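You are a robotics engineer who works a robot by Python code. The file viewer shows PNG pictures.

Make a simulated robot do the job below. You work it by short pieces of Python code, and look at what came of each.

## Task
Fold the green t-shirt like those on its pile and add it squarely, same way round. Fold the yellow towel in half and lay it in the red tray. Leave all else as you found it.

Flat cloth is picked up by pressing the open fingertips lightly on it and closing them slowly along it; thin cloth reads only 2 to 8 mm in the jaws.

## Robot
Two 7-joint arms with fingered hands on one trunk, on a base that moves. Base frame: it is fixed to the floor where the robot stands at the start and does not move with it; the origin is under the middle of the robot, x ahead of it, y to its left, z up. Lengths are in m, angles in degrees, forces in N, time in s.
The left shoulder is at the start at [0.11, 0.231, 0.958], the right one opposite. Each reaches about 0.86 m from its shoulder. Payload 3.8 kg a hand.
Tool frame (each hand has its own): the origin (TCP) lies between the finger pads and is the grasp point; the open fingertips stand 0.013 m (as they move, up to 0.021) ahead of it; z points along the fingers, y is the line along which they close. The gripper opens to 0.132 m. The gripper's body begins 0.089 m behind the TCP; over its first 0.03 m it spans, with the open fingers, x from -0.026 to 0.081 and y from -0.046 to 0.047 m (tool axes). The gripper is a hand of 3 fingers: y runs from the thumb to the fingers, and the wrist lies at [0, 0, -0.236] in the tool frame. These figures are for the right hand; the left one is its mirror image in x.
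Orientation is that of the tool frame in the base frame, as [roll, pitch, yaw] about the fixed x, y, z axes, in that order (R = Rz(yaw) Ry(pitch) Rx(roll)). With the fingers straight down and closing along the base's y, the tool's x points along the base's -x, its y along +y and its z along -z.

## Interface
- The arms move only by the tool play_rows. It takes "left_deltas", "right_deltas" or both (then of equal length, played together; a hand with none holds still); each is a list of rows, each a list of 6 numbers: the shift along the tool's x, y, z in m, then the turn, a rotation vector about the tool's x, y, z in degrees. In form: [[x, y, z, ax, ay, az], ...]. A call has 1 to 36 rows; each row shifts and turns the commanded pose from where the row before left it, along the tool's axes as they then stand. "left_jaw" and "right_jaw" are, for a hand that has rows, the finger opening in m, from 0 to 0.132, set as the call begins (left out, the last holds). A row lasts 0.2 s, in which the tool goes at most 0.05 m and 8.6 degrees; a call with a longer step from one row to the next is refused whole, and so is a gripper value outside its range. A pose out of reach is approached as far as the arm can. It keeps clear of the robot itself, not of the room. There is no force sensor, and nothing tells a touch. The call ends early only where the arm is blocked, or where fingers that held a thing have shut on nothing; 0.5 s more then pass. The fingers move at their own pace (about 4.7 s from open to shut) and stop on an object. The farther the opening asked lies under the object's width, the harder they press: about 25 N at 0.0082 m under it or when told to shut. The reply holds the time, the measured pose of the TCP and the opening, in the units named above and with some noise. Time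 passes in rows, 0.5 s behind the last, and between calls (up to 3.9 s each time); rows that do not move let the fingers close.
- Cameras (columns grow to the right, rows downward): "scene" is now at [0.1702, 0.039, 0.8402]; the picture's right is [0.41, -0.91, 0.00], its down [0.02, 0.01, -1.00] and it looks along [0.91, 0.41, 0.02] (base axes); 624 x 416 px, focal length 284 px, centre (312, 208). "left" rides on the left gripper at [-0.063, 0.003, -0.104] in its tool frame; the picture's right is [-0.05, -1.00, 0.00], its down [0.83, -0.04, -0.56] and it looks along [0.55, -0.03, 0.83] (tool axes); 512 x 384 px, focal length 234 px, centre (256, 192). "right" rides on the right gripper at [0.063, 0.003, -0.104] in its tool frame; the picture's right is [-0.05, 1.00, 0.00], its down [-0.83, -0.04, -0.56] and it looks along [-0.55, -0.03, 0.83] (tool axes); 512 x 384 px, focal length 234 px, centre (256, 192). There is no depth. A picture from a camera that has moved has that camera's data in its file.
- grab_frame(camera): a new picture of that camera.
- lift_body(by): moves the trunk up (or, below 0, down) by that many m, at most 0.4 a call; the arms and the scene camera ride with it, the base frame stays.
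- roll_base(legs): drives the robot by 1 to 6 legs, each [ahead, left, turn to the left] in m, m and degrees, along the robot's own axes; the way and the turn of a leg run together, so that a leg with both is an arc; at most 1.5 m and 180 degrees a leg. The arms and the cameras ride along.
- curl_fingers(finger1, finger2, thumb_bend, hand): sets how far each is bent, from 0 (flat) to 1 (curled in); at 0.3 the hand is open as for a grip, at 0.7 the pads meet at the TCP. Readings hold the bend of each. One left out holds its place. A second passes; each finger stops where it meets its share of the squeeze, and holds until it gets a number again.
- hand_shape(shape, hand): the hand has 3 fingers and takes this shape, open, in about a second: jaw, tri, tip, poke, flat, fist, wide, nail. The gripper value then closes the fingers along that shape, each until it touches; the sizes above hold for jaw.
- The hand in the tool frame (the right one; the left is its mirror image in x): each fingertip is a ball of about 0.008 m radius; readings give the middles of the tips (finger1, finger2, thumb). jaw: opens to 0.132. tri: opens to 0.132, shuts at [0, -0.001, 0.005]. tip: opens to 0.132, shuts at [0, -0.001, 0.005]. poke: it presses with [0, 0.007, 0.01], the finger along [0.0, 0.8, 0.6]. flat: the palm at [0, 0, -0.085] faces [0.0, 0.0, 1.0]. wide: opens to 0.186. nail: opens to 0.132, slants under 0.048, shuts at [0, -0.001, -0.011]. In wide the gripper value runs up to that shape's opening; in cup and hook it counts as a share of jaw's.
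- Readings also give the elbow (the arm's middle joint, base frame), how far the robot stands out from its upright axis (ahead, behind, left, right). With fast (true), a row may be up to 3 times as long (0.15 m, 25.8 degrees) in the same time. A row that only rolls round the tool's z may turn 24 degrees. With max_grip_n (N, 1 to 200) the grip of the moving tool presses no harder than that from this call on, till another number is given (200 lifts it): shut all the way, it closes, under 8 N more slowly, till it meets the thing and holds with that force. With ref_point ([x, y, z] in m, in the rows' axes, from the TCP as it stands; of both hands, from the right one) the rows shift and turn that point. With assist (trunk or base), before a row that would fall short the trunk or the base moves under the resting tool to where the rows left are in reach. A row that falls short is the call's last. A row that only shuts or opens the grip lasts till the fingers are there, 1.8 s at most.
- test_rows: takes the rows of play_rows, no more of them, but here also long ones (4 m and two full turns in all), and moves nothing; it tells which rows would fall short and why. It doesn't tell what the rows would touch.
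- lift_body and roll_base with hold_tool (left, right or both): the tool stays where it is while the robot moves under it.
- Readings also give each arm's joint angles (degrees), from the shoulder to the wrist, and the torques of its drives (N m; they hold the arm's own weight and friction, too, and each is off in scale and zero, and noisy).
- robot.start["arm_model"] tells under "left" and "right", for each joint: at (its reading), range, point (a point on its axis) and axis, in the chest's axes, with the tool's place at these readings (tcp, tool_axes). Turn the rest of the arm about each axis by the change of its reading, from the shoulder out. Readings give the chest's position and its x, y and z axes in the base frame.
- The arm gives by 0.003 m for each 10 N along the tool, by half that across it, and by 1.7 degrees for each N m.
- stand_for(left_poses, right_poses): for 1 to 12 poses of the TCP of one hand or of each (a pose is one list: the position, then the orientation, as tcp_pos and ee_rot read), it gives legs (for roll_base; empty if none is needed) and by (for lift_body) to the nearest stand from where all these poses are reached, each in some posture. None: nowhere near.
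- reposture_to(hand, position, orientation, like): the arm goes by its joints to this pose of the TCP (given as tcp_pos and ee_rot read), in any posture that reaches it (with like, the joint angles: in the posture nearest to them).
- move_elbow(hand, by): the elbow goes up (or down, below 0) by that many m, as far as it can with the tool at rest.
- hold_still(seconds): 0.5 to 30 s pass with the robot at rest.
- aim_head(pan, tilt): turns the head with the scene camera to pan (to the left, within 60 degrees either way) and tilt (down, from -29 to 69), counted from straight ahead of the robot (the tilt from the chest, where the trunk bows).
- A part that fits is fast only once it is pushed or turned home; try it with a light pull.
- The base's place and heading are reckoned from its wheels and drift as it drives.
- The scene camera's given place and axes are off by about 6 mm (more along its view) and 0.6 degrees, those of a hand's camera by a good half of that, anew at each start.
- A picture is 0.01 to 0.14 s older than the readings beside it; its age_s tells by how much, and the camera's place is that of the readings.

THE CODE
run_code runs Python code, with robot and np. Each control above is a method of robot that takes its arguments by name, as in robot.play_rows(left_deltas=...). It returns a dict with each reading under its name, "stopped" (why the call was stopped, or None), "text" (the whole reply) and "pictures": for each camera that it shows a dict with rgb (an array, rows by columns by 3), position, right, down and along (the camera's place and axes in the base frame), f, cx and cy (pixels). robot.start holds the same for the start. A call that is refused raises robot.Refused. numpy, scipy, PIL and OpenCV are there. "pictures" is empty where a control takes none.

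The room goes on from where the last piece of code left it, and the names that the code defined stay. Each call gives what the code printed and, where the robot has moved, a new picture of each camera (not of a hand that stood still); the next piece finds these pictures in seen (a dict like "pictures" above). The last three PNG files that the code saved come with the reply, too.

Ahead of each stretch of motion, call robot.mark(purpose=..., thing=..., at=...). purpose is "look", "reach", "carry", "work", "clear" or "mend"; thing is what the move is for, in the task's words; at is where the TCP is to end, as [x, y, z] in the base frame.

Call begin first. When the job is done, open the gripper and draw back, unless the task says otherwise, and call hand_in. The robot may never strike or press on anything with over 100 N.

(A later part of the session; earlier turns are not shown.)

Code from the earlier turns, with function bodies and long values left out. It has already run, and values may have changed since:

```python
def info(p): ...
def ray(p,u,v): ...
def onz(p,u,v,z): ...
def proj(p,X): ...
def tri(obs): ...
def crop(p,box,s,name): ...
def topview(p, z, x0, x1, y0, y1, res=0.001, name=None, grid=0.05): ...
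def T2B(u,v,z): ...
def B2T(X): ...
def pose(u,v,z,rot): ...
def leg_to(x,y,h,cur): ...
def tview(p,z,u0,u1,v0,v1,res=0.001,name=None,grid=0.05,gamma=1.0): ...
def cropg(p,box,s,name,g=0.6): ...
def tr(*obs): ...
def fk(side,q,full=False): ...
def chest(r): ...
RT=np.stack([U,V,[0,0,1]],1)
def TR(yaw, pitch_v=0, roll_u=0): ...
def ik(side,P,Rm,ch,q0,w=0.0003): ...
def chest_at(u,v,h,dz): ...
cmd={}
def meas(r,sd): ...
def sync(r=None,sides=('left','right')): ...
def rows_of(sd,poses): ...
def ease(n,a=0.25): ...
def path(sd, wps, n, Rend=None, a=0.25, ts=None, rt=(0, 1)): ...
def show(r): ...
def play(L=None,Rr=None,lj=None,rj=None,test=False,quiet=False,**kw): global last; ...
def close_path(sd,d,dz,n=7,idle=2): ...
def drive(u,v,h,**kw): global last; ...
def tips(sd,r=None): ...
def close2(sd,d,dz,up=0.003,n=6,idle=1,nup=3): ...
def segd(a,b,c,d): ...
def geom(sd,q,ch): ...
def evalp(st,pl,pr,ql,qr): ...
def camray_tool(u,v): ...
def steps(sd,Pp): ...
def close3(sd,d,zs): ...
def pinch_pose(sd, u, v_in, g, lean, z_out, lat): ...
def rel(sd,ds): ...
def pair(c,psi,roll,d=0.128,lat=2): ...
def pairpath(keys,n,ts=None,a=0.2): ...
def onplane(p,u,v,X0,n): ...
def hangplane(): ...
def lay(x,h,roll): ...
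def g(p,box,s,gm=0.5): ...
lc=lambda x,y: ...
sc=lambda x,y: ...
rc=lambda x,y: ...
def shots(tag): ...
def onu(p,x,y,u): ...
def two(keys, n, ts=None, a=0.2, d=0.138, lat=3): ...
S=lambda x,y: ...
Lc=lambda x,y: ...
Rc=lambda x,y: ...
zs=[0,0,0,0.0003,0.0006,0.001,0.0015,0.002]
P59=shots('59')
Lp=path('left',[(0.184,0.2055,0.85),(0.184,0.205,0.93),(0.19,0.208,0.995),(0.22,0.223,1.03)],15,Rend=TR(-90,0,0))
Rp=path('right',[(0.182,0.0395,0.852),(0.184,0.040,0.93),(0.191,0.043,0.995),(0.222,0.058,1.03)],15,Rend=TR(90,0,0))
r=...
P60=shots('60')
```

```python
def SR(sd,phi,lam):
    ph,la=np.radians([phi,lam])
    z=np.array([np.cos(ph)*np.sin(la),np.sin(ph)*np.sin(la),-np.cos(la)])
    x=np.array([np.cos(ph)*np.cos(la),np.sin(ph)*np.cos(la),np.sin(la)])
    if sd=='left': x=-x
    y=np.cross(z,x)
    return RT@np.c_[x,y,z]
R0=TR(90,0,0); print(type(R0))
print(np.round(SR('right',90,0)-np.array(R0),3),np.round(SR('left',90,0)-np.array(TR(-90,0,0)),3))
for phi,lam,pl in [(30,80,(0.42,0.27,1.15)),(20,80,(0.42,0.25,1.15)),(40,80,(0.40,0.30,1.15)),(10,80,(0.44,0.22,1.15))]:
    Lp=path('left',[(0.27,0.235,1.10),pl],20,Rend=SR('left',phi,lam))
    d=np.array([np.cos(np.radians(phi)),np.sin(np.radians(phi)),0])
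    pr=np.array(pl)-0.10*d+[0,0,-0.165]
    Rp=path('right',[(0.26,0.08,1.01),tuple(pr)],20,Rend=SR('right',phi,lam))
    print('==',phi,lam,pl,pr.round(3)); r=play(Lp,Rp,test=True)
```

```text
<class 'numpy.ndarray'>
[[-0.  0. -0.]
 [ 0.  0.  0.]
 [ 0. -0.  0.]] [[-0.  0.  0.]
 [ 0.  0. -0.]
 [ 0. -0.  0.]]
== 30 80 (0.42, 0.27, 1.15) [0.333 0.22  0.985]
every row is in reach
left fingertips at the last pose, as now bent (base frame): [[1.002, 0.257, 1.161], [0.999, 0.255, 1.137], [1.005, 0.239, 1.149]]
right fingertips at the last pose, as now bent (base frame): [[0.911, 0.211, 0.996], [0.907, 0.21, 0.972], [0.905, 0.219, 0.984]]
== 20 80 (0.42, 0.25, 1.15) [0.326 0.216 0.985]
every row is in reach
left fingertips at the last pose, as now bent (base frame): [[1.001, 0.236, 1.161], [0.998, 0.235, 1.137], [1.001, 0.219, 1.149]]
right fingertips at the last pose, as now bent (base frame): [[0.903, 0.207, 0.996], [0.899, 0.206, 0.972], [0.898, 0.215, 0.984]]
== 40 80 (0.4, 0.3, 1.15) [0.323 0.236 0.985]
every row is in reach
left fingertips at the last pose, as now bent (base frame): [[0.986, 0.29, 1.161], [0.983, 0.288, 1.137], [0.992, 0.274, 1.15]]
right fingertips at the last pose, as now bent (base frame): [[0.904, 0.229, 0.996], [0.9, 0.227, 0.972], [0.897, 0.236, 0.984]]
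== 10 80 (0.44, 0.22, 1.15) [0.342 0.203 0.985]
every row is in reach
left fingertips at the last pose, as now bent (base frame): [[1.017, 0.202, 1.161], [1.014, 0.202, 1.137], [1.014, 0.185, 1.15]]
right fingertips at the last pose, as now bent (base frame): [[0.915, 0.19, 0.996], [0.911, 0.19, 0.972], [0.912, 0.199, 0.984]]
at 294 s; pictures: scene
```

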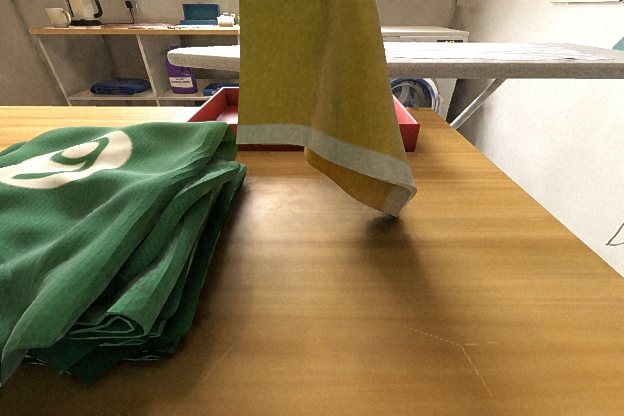

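```python
phi,lam=42,85
pl=np.array([0.37,0.29,1.17]); d=np.array([np.cos(np.radians(phi)),np.sin(np.radians(phi)),0])
pr=pl-0.13*d+[0,0,-0.17]
n=20
Lp=path('left',[(0.25,0.245,1.11),(0.31,0.275,1.16),tuple(pl)],n,Rend=SR('left',phi,lam),rt=(0.12,1))
Rp=path('right',[(0.235,0.09,0.995),tuple(pr)],n,Rend=SR('right',phi,lam),rt=(0,0.85))
def pts(P_,R_,sd):
    s=1 if sd=='right' else -1
    loc=[((0,0,z),r_) for z,r_ in [(0,0.02),(-0.05,0.04),(-0.10,0.045),(-0.15,0.048),(-0.2,0.045),(-0.236,0.05)]]+[((s*0.063,0,-0.11),0.028)]
    return [(P_+R_@np.array(p_),r_) for p_,r_ in loc]
def clear(Lp,Rp):
    return [round(min(np.linalg.norm(a-b)-ra-rb for a,ra in pts(*l,'left') for b,rb in pts(*r_,'right')),3) for l,r_ in zip(Lp,Rp)]
print(clear(Lp,Rp))
r=play(Lp,Rp,test=True)
if 'every row' in r['text'] and min(clear(Lp,Rp))>0.02:
    robot.mark(purpose='mend',thing='yellow towel: hang its fold straight down to take it again',at=list(map(float,T2B(*pl))))
    r=play(Lp,Rp,rj=0.06)
```

```text
[np.float64(0.03), np.float64(0.033), np.float64(0.037), np.float64(0.046), np.float64(0.052), np.float64(0.058), np.float64(0.064), np.float64(0.068), np.float64(0.074), np.float64(0.081), np.float64(0.089), np.float64(0.095), np.float64(0.096), np.float64(0.095), np.float64(0.094), np.float64(0.08), np.float64(0.063), np.float64(0.051), np.float64(0.043), np.float64(0.04)]
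every row is in reach
left fingertips at the last pose, as now bent (base frame): [[0.954, 0.285, 1.182], [0.953, 0.284, 1.158], [0.961, 0.269, 1.17]]
right fingertips at the last pose, as now bent (base frame): [[0.848, 0.205, 1.011], [0.846, 0.204, 0.987], [0.842, 0.212, 0.999]]
t 298.3 stopped None base [0.3717, 0.3066, -9.8] chest [0.3989, 0.3028, 1.118]
left T [0.3704 0.2902 1.1703] err mm [0.4 0.2 0.3] rot err [ 0.2 -0.3 -0.1] gap 0.0 tips [[-0.0118, 0.0071, 0.0049], [0.0122, 0.0059, 0.0053], [0.0, -0.0092, 0.0041]] 
   q [155.2, 22.0, -119.1, 93.8, -110.3, 106.5, 39.1] tq [15.09, 6.37, 2.5, -3.45, -0.9, 0.78, 0.11]
right T [0.273  0.2028 0.9992] err mm [-0.4 -0.2 -0.8] rot err [ 0.   0.3 -0.2] gap 0.0601 tips [[0.0118, 0.0385, 0.005], [-0.0121, 0.0374, 0.0057], [0.0005, -0.0386, 0.0035]] 
   q [47.6, 51.3, -37.5, 140.3, 3.1, -45.1, 142.8] tq [7.95, 5.74, 4.65, 3.44, -0.51, 0.44, -0.12]
at 298 s; pictures: scene, right, left
```

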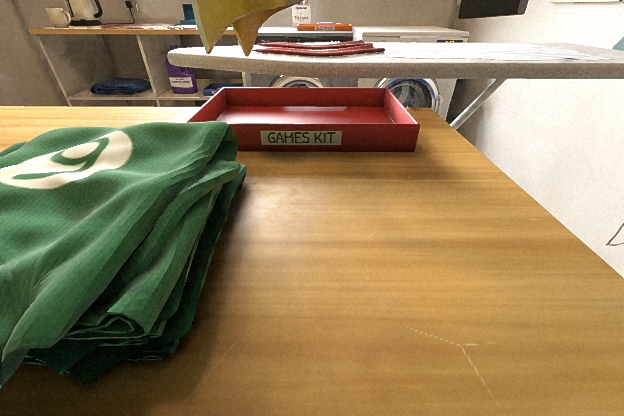

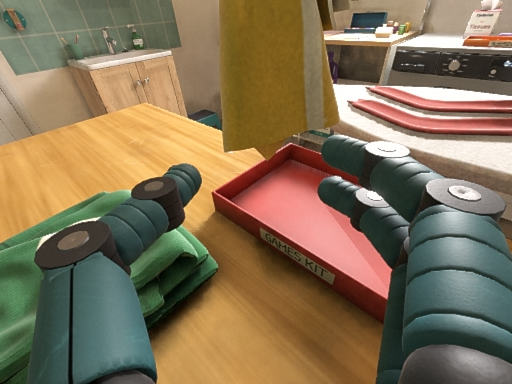

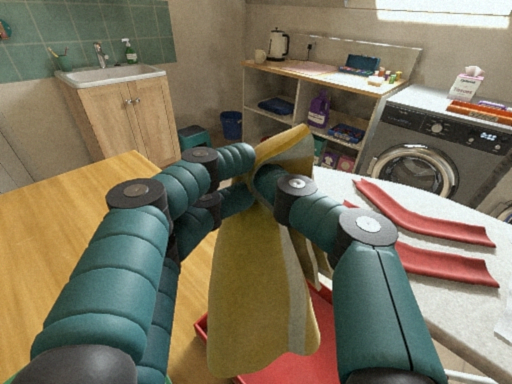

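```python
robot.mark(purpose='look',thing='yellow towel: its hanging fold',at=list(map(float,T2B(*pl))))
r=robot.aim_head(pan=0,tilt=8)
P61=shots('61')
cropg(P61['scene'],(150,0,450,260),4,'/tmp/a.png',0.7)
cropg(P61['left'],(180,110,360,384),4,'/tmp/c.png',0.7)
cropg(P61['right'],(180,0,380,200),4,'/tmp/b.png',0.7)
```

```text
at 300 s; pictures: scene, a.png, c.png, b.png
```

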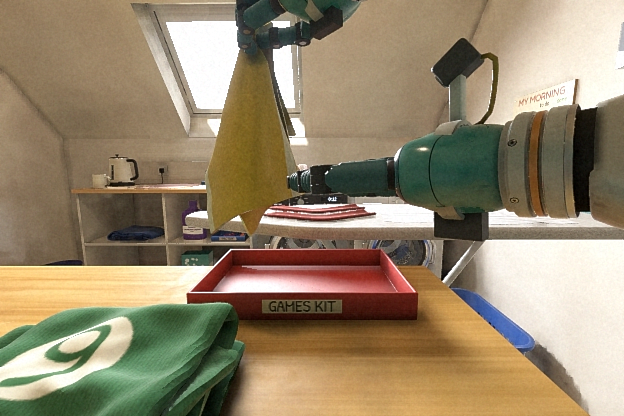

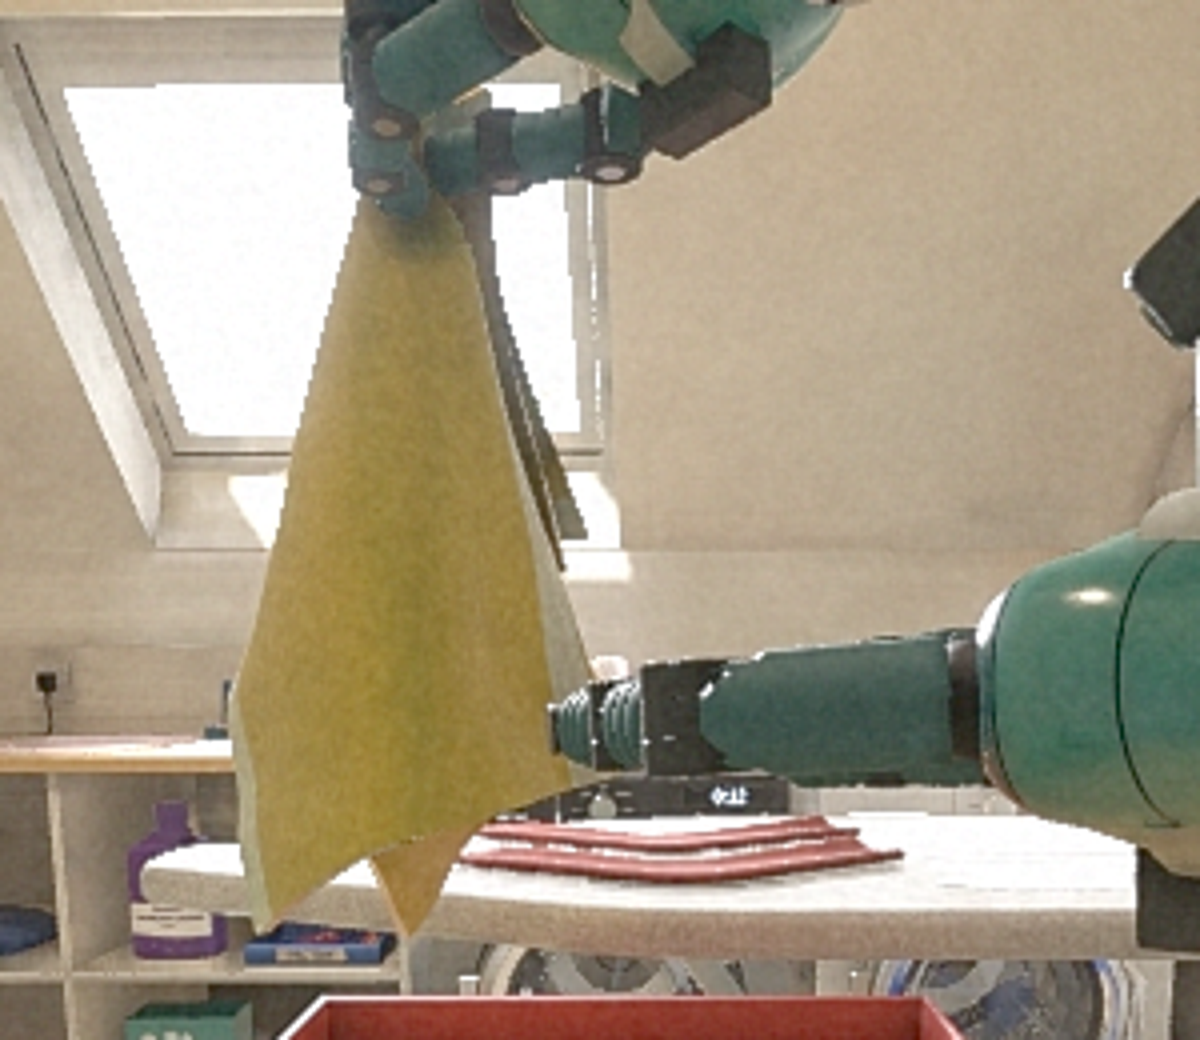

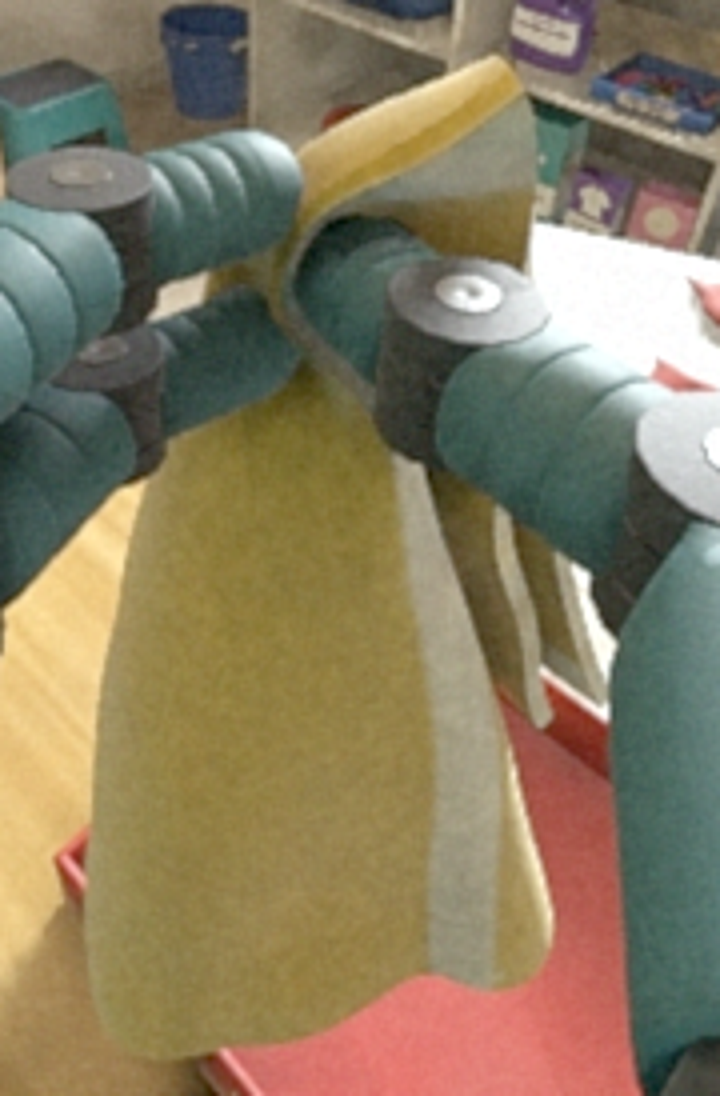

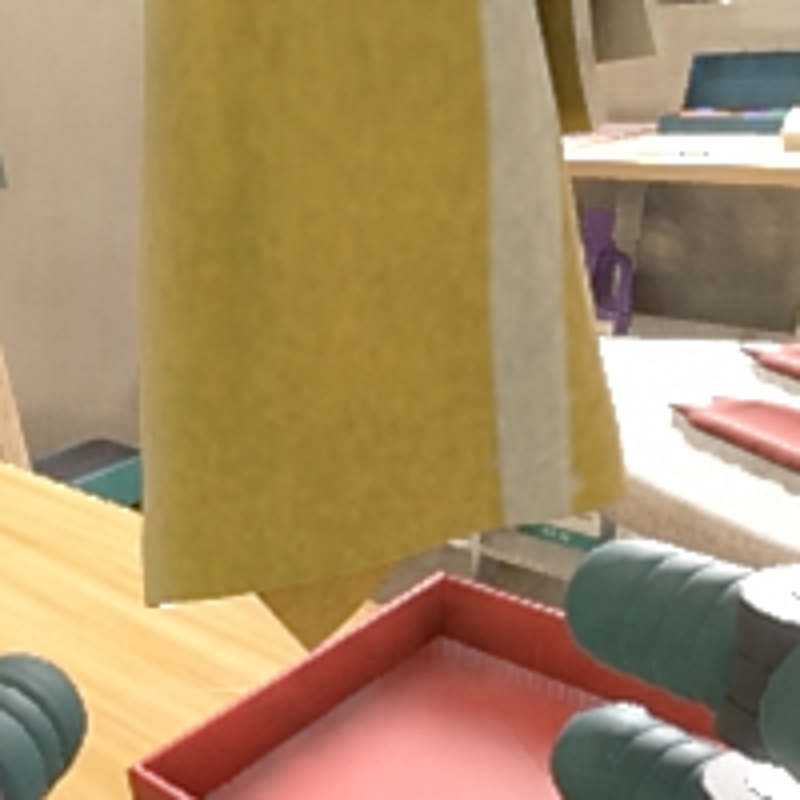

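```python
from scipy.spatial.transform import Rotation as Ro
S=lambda x,y:(P61['scene'],150+x/4,y/4)
Lc=lambda x,y:(P61['left'],180+x/4,110+y/4)
Rc=lambda x,y:(P61['right'],180+x/4,y/4)
for k,obs in {'mid end':[S(568,785),Lc(430,975),Rc(502,525)],'stripe R':[Lc(493,988),Rc(572,513)],'crest':[Lc(550,930),Rc(625,495)],'corner far':[S(412,932),Rc(312,650)],'corner near':[S(265,930),Rc(150,605)]}.items():
    x,e=tr(*obs); print(k,x.round(3),np.round(e,1).tolist())
Rn=cmd['left'][1]@Ro.from_rotvec([0,0,np.radians(35)]).as_matrix()
Lp=path('left',[tuple(pl+[0,0,0.002])],7,Rend=Rn)
Rp=[cmd['right']]*7
print(clear(Lp,Rp))
r=play(Lp,None,test=True)
if 'every row' in r['text']:
    robot.mark(purpose='mend',thing='yellow towel: hang its fold straight down to take it again',at=list(map(float,T2B(*pl))))
    r=play(Lp,None)
    P62=shots('62')
    cropg(P62['scene'],(150,0,450,260),4,'/tmp/a.png',0.7)
    cropg(P62['right'],(180,0,380,200),4,'/tmp/b.png',0.7)
```

```text
mid end [0.389 0.248 0.971] [[2.7, 0.4], [2.4, -1.8], [-5.7, 0.2]]
stripe R [0.395 0.232 0.976] [[4.5, 0.9], [-4.7, 0.6]]
crest [0.417 0.228 0.973] [[3.8, 0.8], [-4.0, 0.6]]
corner far [0.388 0.306 0.918] [[1.1, 1.3], [-1.0, -1.7]]
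corner near [0.364 0.352 0.926] [[-0.2, -0.3], [0.2, 0.4]]
[np.float64(0.04), np.float64(0.041), np.float64(0.041), np.float64(0.041), np.float64(0.042), np.float64(0.042), np.float64(0.042)]
every row is in reach
left fingertips at the last pose, as now bent (base frame): [[0.959, 0.277, 1.186], [0.95, 0.287, 1.165], [0.96, 0.27, 1.167]]
t 303.7 stopped None base [0.3716, 0.3066, -9.8] chest [0.3988, 0.3026, 1.118]
left T [0.3705 0.2893 1.1718] err mm [ 0.5 -0.7 -0.2] rot err [0.  0.1 0.1] gap 0.0 tips [[-0.0118, 0.0071, 0.0049], [0.0122, 0.0059, 0.0053], [0.0, -0.0092, 0.0041]] 
   q [157.5, 20.6, -121.9, 93.2, -107.3, 103.7, 4.5] tq [14.29, 6.77, 2.2, -3.92, -0.75, 0.75, 0.11]
right T [0.2728 0.2027 0.9993] err mm [-0.6 -0.4 -0.7] rot err [ 0.1  0.2 -0.2] gap 0.0601 tips [[0.0118, 0.0385, 0.005], [-0.0121, 0.0374, 0.0057], [0.0005, -0.0386, 0.0035]] 
   q [47.6, 51.3, -37.5, 140.3, 3.1, -45.0, 142.8] tq [7.87, 6.01, 4.91, 3.14, -0.43, 0.49, -0.11]
at 304 s; pictures: scene, left, a.png, b.png
```

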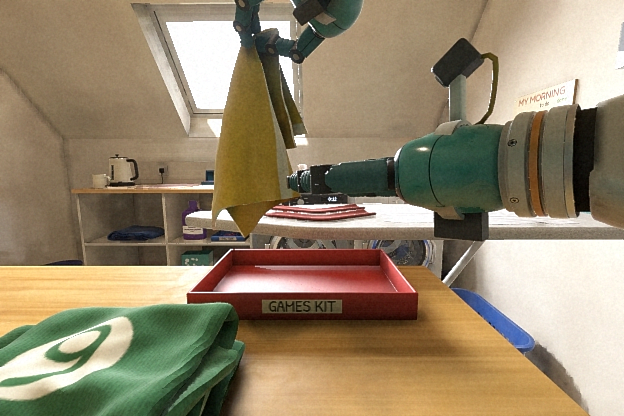

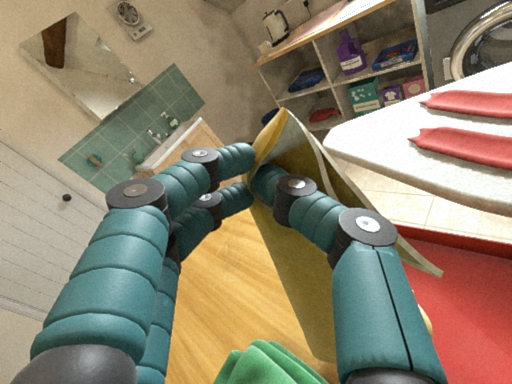

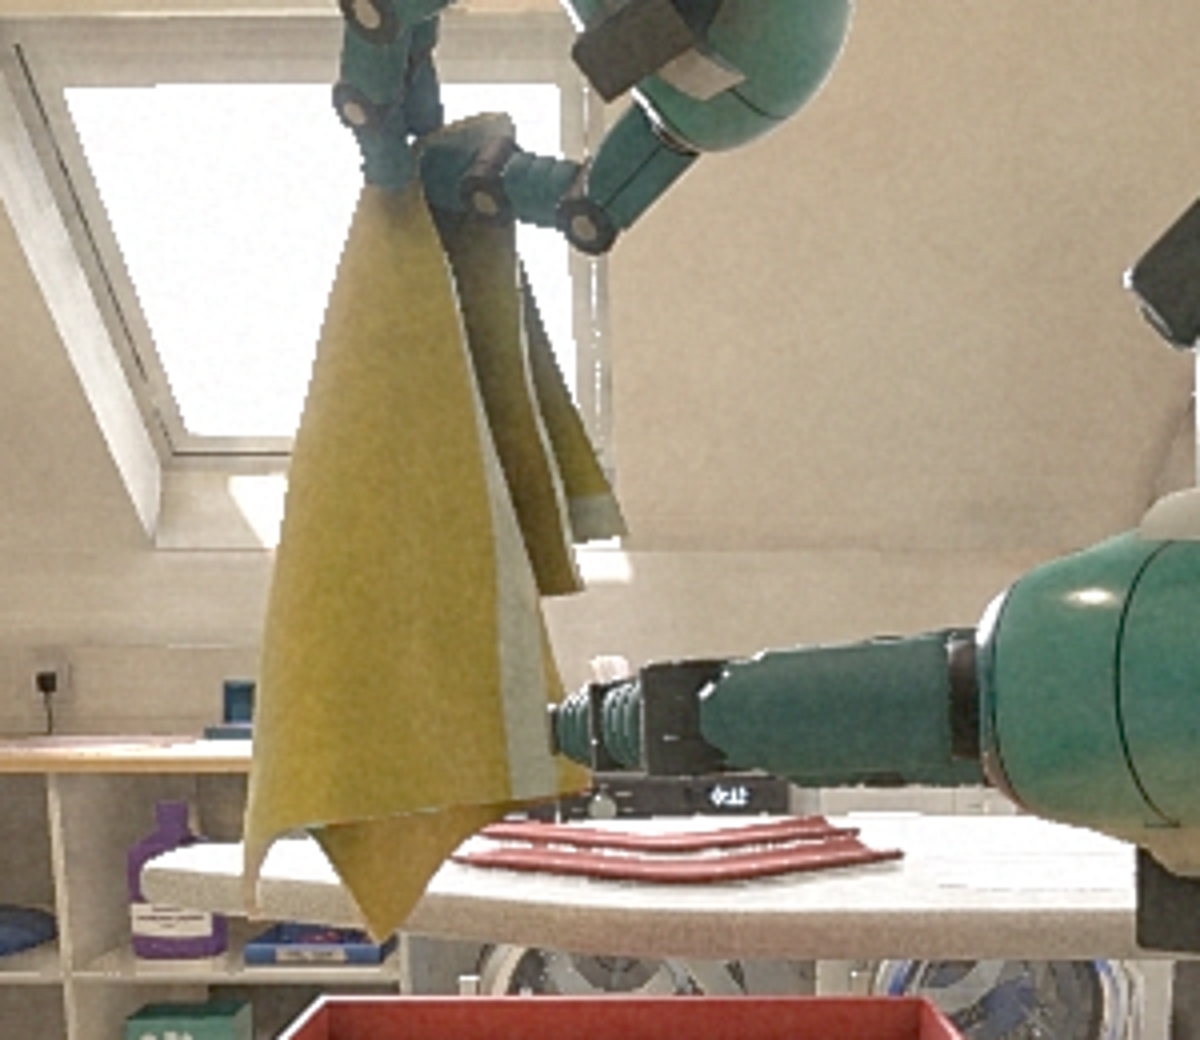

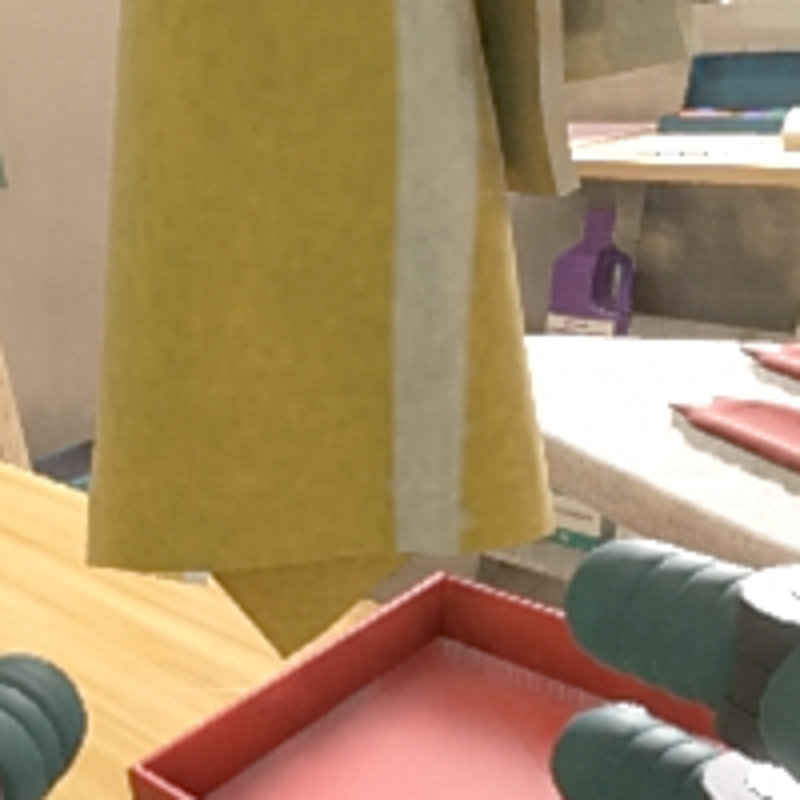

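```python
Rn=SR('left',42,55)@Ro.from_rotvec([0,0,np.radians(25)]).as_matrix()
Lp=path('left',[(0.375,0.295,1.172)],7,Rend=Rn)
r=play(Lp,None,test=True)
if 'every row' in r['text']:
    r=play(Lp,None)
    P63=shots('63')
    cropg(P63['scene'],(150,0,450,260),4,'/tmp/a.png',0.7)
    cropg(P63['right'],(180,0,380,200),4,'/tmp/b.png',0.7)
```

```text
every row is in reach
left fingertips at the last pose, as now bent (base frame): [[0.968, 0.286, 1.181], [0.953, 0.287, 1.163], [0.964, 0.272, 1.167]]
t 309.7 stopped None base [0.3716, 0.3066, -9.8] chest [0.3987, 0.3026, 1.118]
left T [0.3752 0.295  1.1724] err mm [ 0.2 -0.   0.4] rot err [-0.1  0.2 -0. ] gap 0.0 tips [[-0.0123, 0.0057, 0.0053], [0.0122, 0.0059, 0.0053], [0.0, -0.0092, 0.0041]] 
   q [155.3, 33.0, -109.3, 84.3, -92.2, 96.6, -2.6] tq [14.53, 5.59, 4.11, -4.11, -0.73, 0.24, 0.03]
right T [0.2727 0.2026 0.9994] err mm [-0.7 -0.4 -0.6] rot err [ 0.1  0.2 -0.2] gap 0.0601 tips [[0.0118, 0.0385, 0.005], [-0.0121, 0.0374, 0.0057], [0.0005, -0.0386, 0.0035]] 
   q [47.6, 51.4, -37.5, 140.3, 3.1, -45.0, 142.8] tq [7.86, 5.74, 4.84, 3.03, -0.47, 0.54, -0.11]
at 310 s; pictures: scene, left, a.png, b.png
```

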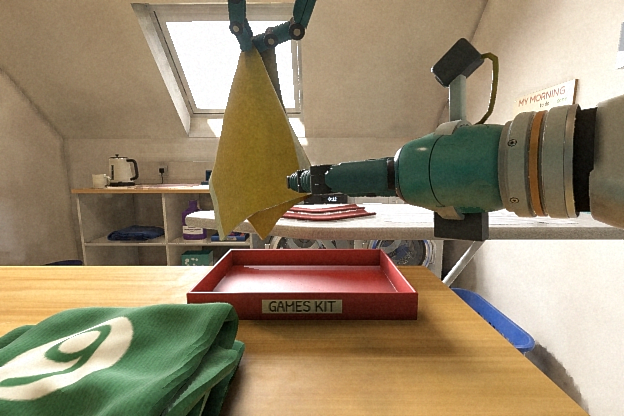

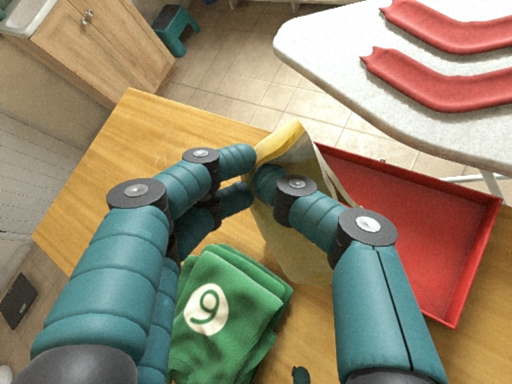

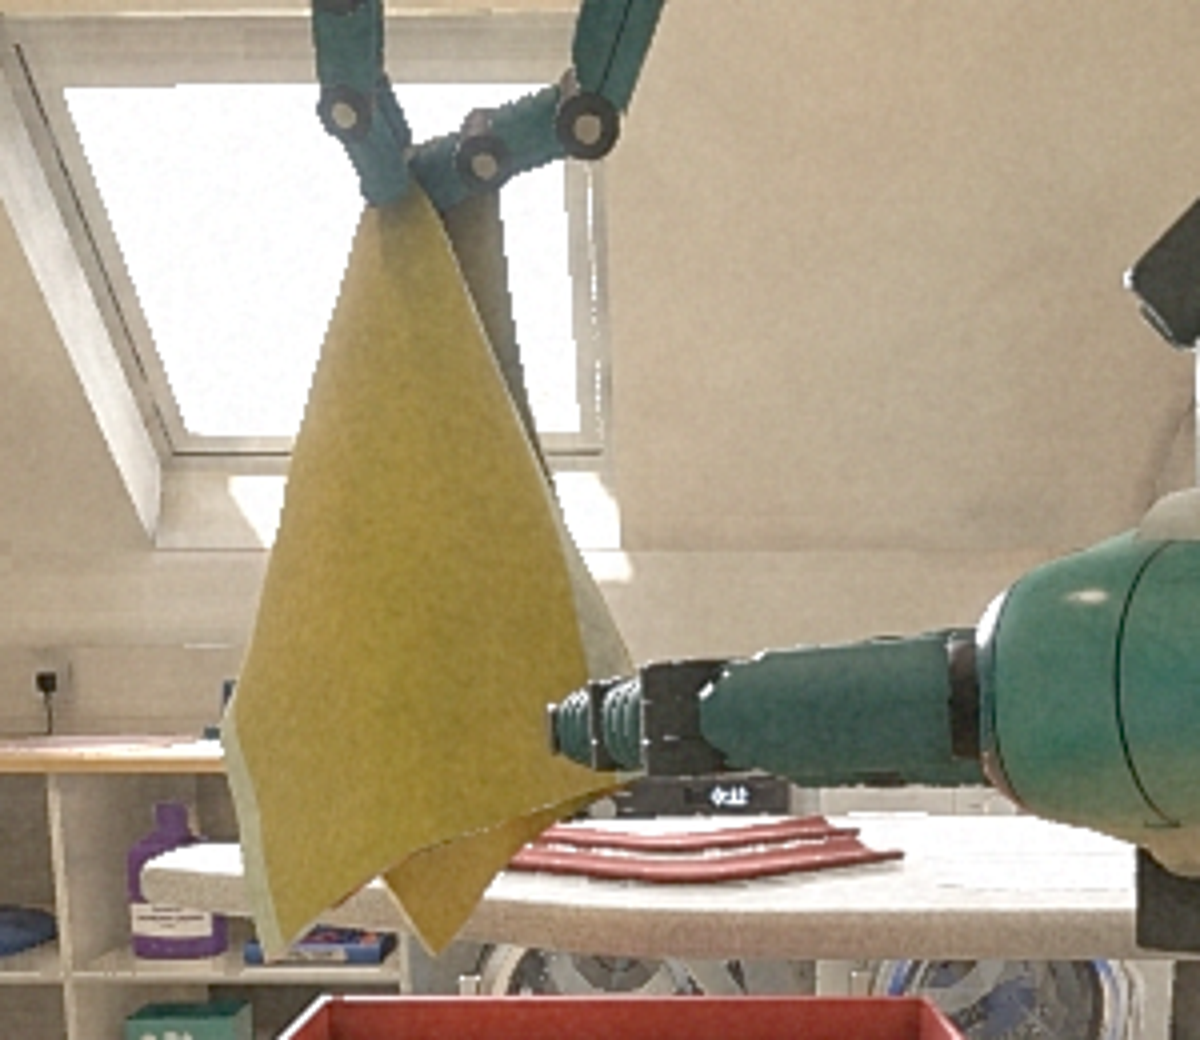

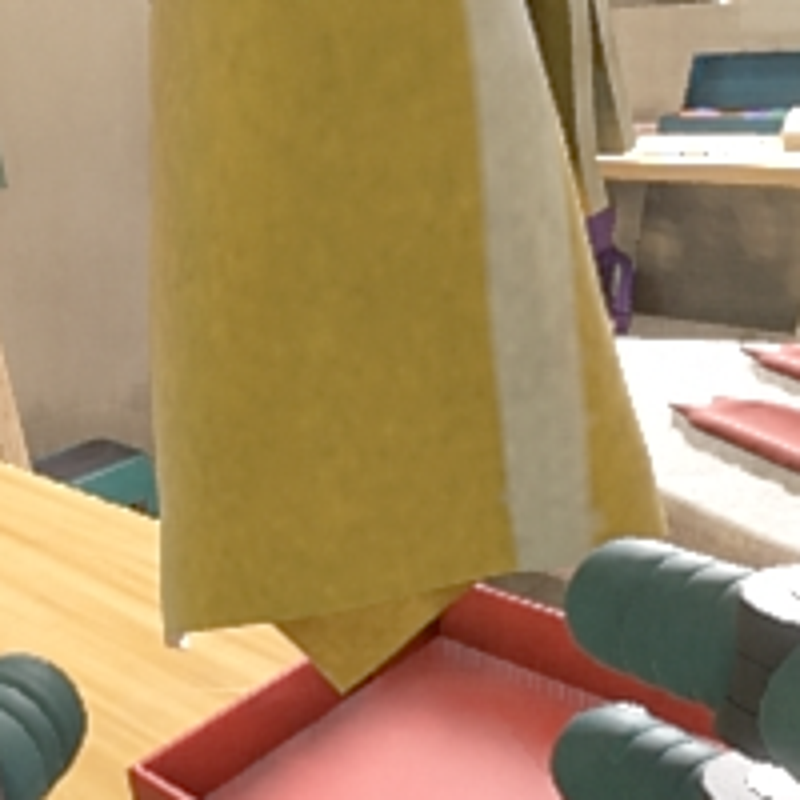

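```python
cropg(P63['scene'],(230,130,330,245),9,'/tmp/a.png',0.7)
cropg(P63['left'],(230,150,420,330),5,'/tmp/c.png',0.7)
S=lambda x,y:(P63['scene'],150+x/4,y/4)
Rc=lambda x,y:(P63['right'],180+x/4,y/4)
for k,obs in {'mid end':[S(600,778),Rc(515,572)],'mid up':[S(585,650),Rc(500,400)],'stripe R':[S(637,772),Rc(592,563)],'corner far':[S(435,953),Rc(342,692)],'corner near':[S(278,960),Rc(180,645)]}.items():
    x,e=tr(*obs); print(k,x.round(3),np.round(e,1).tolist())
for c in ['right','scene','left']: print(c,B2T(P63[c]['position']).round(3))
def ray(p,x,y):
    d=np.array(p['along'])+np.array(p['right'])*(x-p['cx'])/p['f']+np.array(p['down'])*(y-p['cy'])/p['f']
    return B2T(p['position']),RT.T@d
for k,o in {'Rsil':Rc(665,535),'Lsil':Rc(165,630),'Ssil':S(640,690),'mid':Rc(515,572),'strR':Rc(592,563),'face':Rc(400,598),'face2':Rc(300,620)}.items():
    a,b=ray(*o); print(k,[ (a+b*(z-a[2])/b[2]).round(3).tolist() for z in (0.95,0.96,0.97,0.98)] if k!='Ssil' else [(a+b*(u-a[0])/b[0]).round(3).tolist() for u in (0.36,0.38,0.40)])
```

```text
mid end [0.381 0.236 0.971] [[2.8, 3.0], [-3.1, -5.2]]
mid up [0.375 0.24  1.013] [[3.1, 4.3], [-4.0, -7.9]]
stripe R [0.393 0.223 0.972] [[2.9, 2.8], [-3.3, -5.2]]
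corner far [0.388 0.296 0.908] [[2.4, 2.5], [-2.1, -3.3]]
corner near [0.37  0.349 0.912] [[0.9, 1.1], [-0.8, -1.3]]
right [0.203 0.133 1.071]
scene [-0.008  0.223  1.012]
left [0.353 0.244 1.279]
Rsil [[0.453, 0.226, 0.95], [0.432, 0.218, 0.96], [0.412, 0.211, 0.97], [0.391, 0.203, 0.98]]
Lsil [[0.332, 0.303, 0.95], [0.321, 0.289, 0.96], [0.31, 0.275, 0.97], [0.3, 0.261, 0.98]]
Ssil [[0.36, 0.226, 1.005], [0.38, 0.226, 1.005], [0.4, 0.226, 1.005]]
mid [[0.41, 0.248, 0.95], [0.393, 0.239, 0.96], [0.376, 0.229, 0.97], [0.358, 0.22, 0.98]]
strR [[0.426, 0.234, 0.95], [0.408, 0.226, 0.96], [0.389, 0.218, 0.97], [0.371, 0.209, 0.98]]
face [[0.38, 0.265, 0.95], [0.365, 0.254, 0.96], [0.351, 0.243, 0.97], [0.336, 0.232, 0.98]]
face2 [[0.356, 0.279, 0.95], [0.343, 0.267, 0.96], [0.331, 0.255, 0.97], [0.318, 0.243, 0.98]]
at 310 s; pictures: a.png, c.png
```

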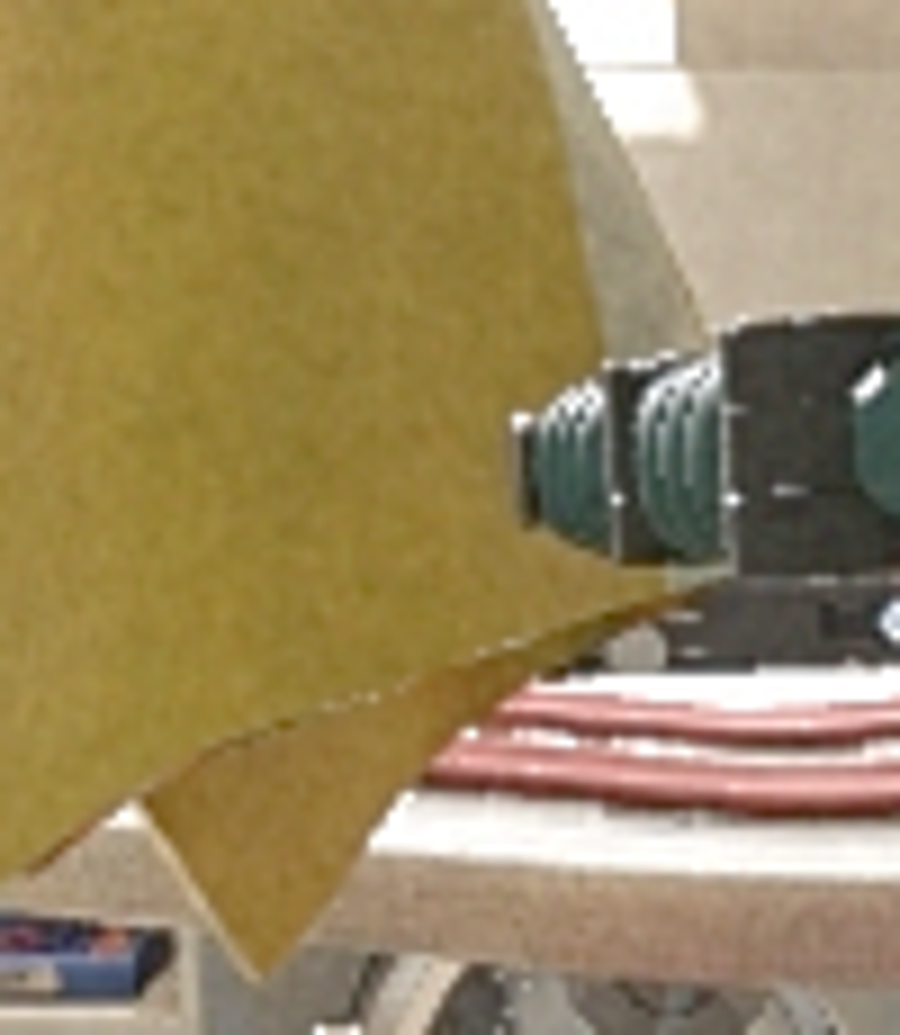

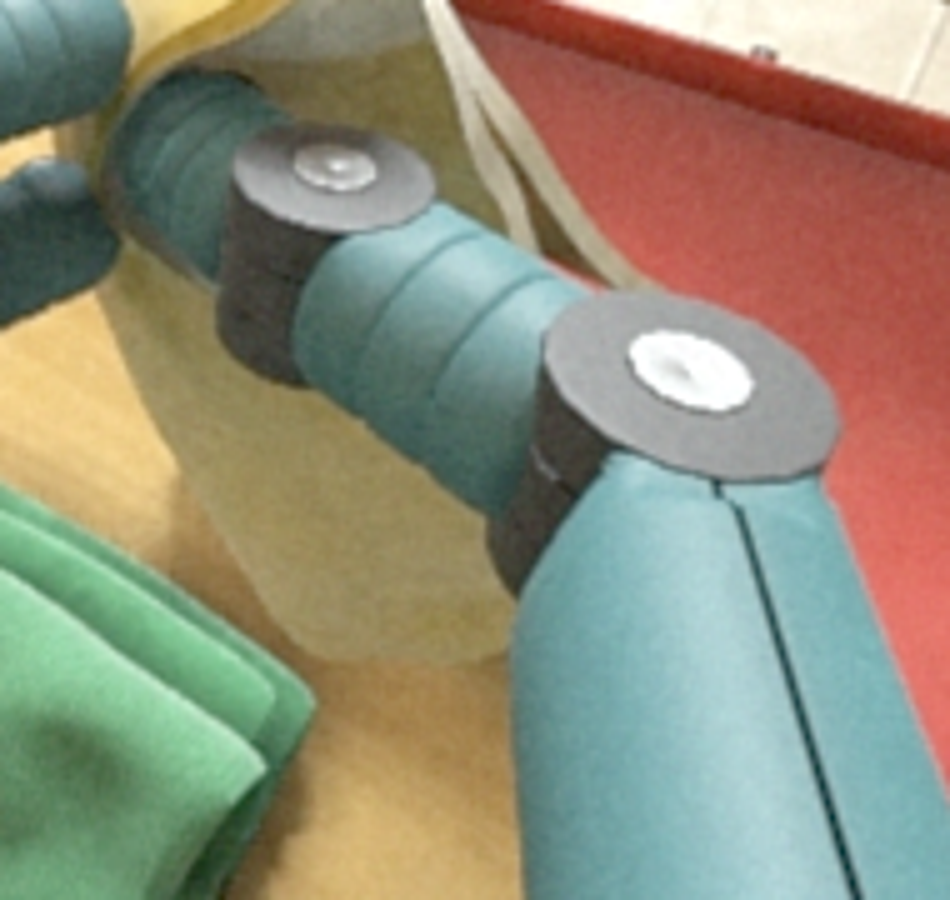

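```python
xf=np.array([-0.02,0.27,0.96]); xf/=np.linalg.norm(xf)
zf=np.array([np.cos(np.radians(40)),np.sin(np.radians(40)),0]); zf-=xf*(zf@xf); zf/=np.linalg.norm(zf)
Rg=RT@np.c_[xf,np.cross(zf,xf),zf]
tip_mid=np.array([0.390,0.259,1.008]); pg=tip_mid-0.005*zf
print(pg,zf)
robot.mark(purpose='mend',thing='yellow towel: take the free end of its fold',at=list(map(float,T2B(*pg))))
Rp=path('right',[tuple(pg-0.06*zf),tuple(pg)],12,Rend=Rg,rt=(0,0.6))
print(clear([cmd['left']]*12,Rp))
r=play(None,Rp,test=True)
if 'every row' in r['text']:
    r=play(None,Rp,rj=0.085)
    print(tips('right'))
    P64=shots('64')
    cropg(P64['scene'],(170,0,400,260),4,'/tmp/a.png',0.7)
```

```text
[0.3861 0.256  1.0088] [ 0.7791  0.6075 -0.1546]
[np.float64(0.142), np.float64(0.135), np.float64(0.125), np.float64(0.114), np.float64(0.104), np.float64(0.094), np.float64(0.086), np.float64(0.08), np.float64(0.076), np.float64(0.073), np.float64(0.07), np.float64(0.069)]
every row is in reach
right fingertips at the last pose, as now bent (base frame): [[0.986, 0.212, 1.027], [0.985, 0.205, 1.004], [0.947, 0.273, 0.999]]
t 312.9 stopped None base [0.3716, 0.3066, -9.8] chest [0.3991, 0.3026, 1.1172]
left T [0.3753 0.295  1.1724] err mm [0.3 0.  0.4] rot err [-0.1  0.1 -0. ] gap 0.0 tips [[-0.0123, 0.0057, 0.0053], [0.0122, 0.0059, 0.0053], [0.0, -0.0092, 0.0041]] 
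   q [155.4, 33.0, -109.2, 84.3, -92.2, 96.6, -2.7] tq [14.7, 5.4, 3.96, -3.96, -0.78, 0.31, 0.1]
right T [0.3858 0.2561 1.0086] err mm [-0.3  0.2 -0.2] rot err [0.1 0.  0.1] gap 0.0815 tips [[0.0116, 0.0507, 0.0046], [-0.0122, 0.0496, 0.0043], [-0.0001, -0.0512, 0.0042]] 
   q [69.1, 43.7, -46.2, 117.9, 8.6, -46.4, 132.4] tq [12.23, 4.58, 5.91, 2.68, -0.57, 0.41, -0.12]
[[0.421  0.2242 1.0303]
 [0.4206 0.2184 1.0072]
 [0.357  0.2969 0.9965]]
at 313 s; pictures: scene, right, a.png
```

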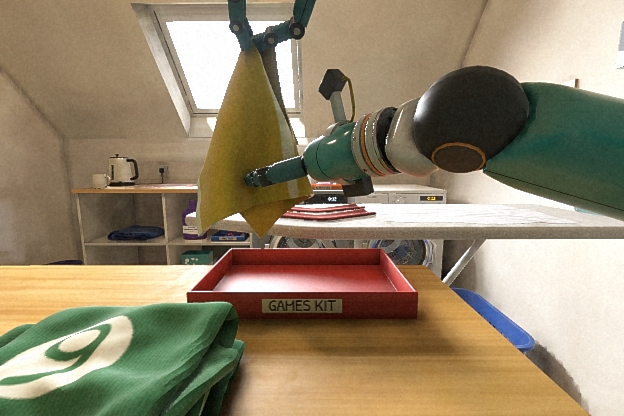

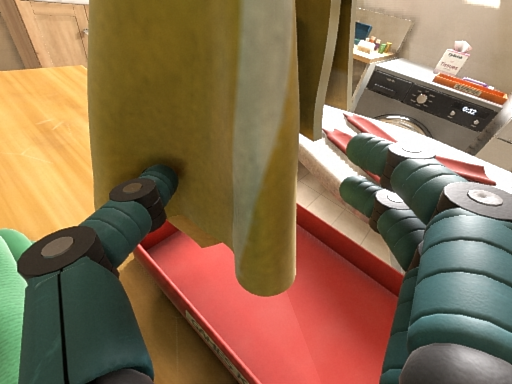

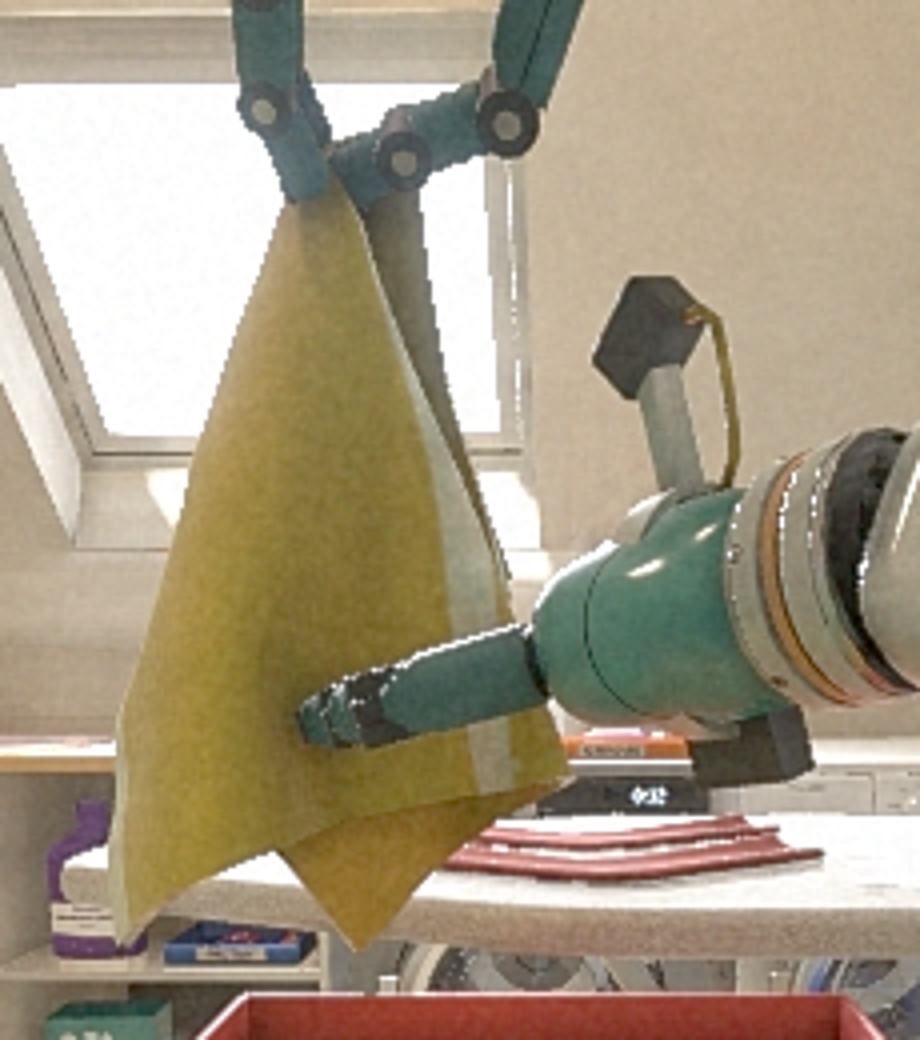

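```python
P65=shots('65')
cropg(P65['right'],(60,60,420,320),3,'/tmp/b.png',0.6)
cropg(P65['scene'],(185,130,335,245),7,'/tmp/a.png',0.6)
cropg(P65['left'],(230,150,420,330),5,'/tmp/c.png',0.6)
```

```text
at 314 s; pictures: b.png, a.png, c.png
```

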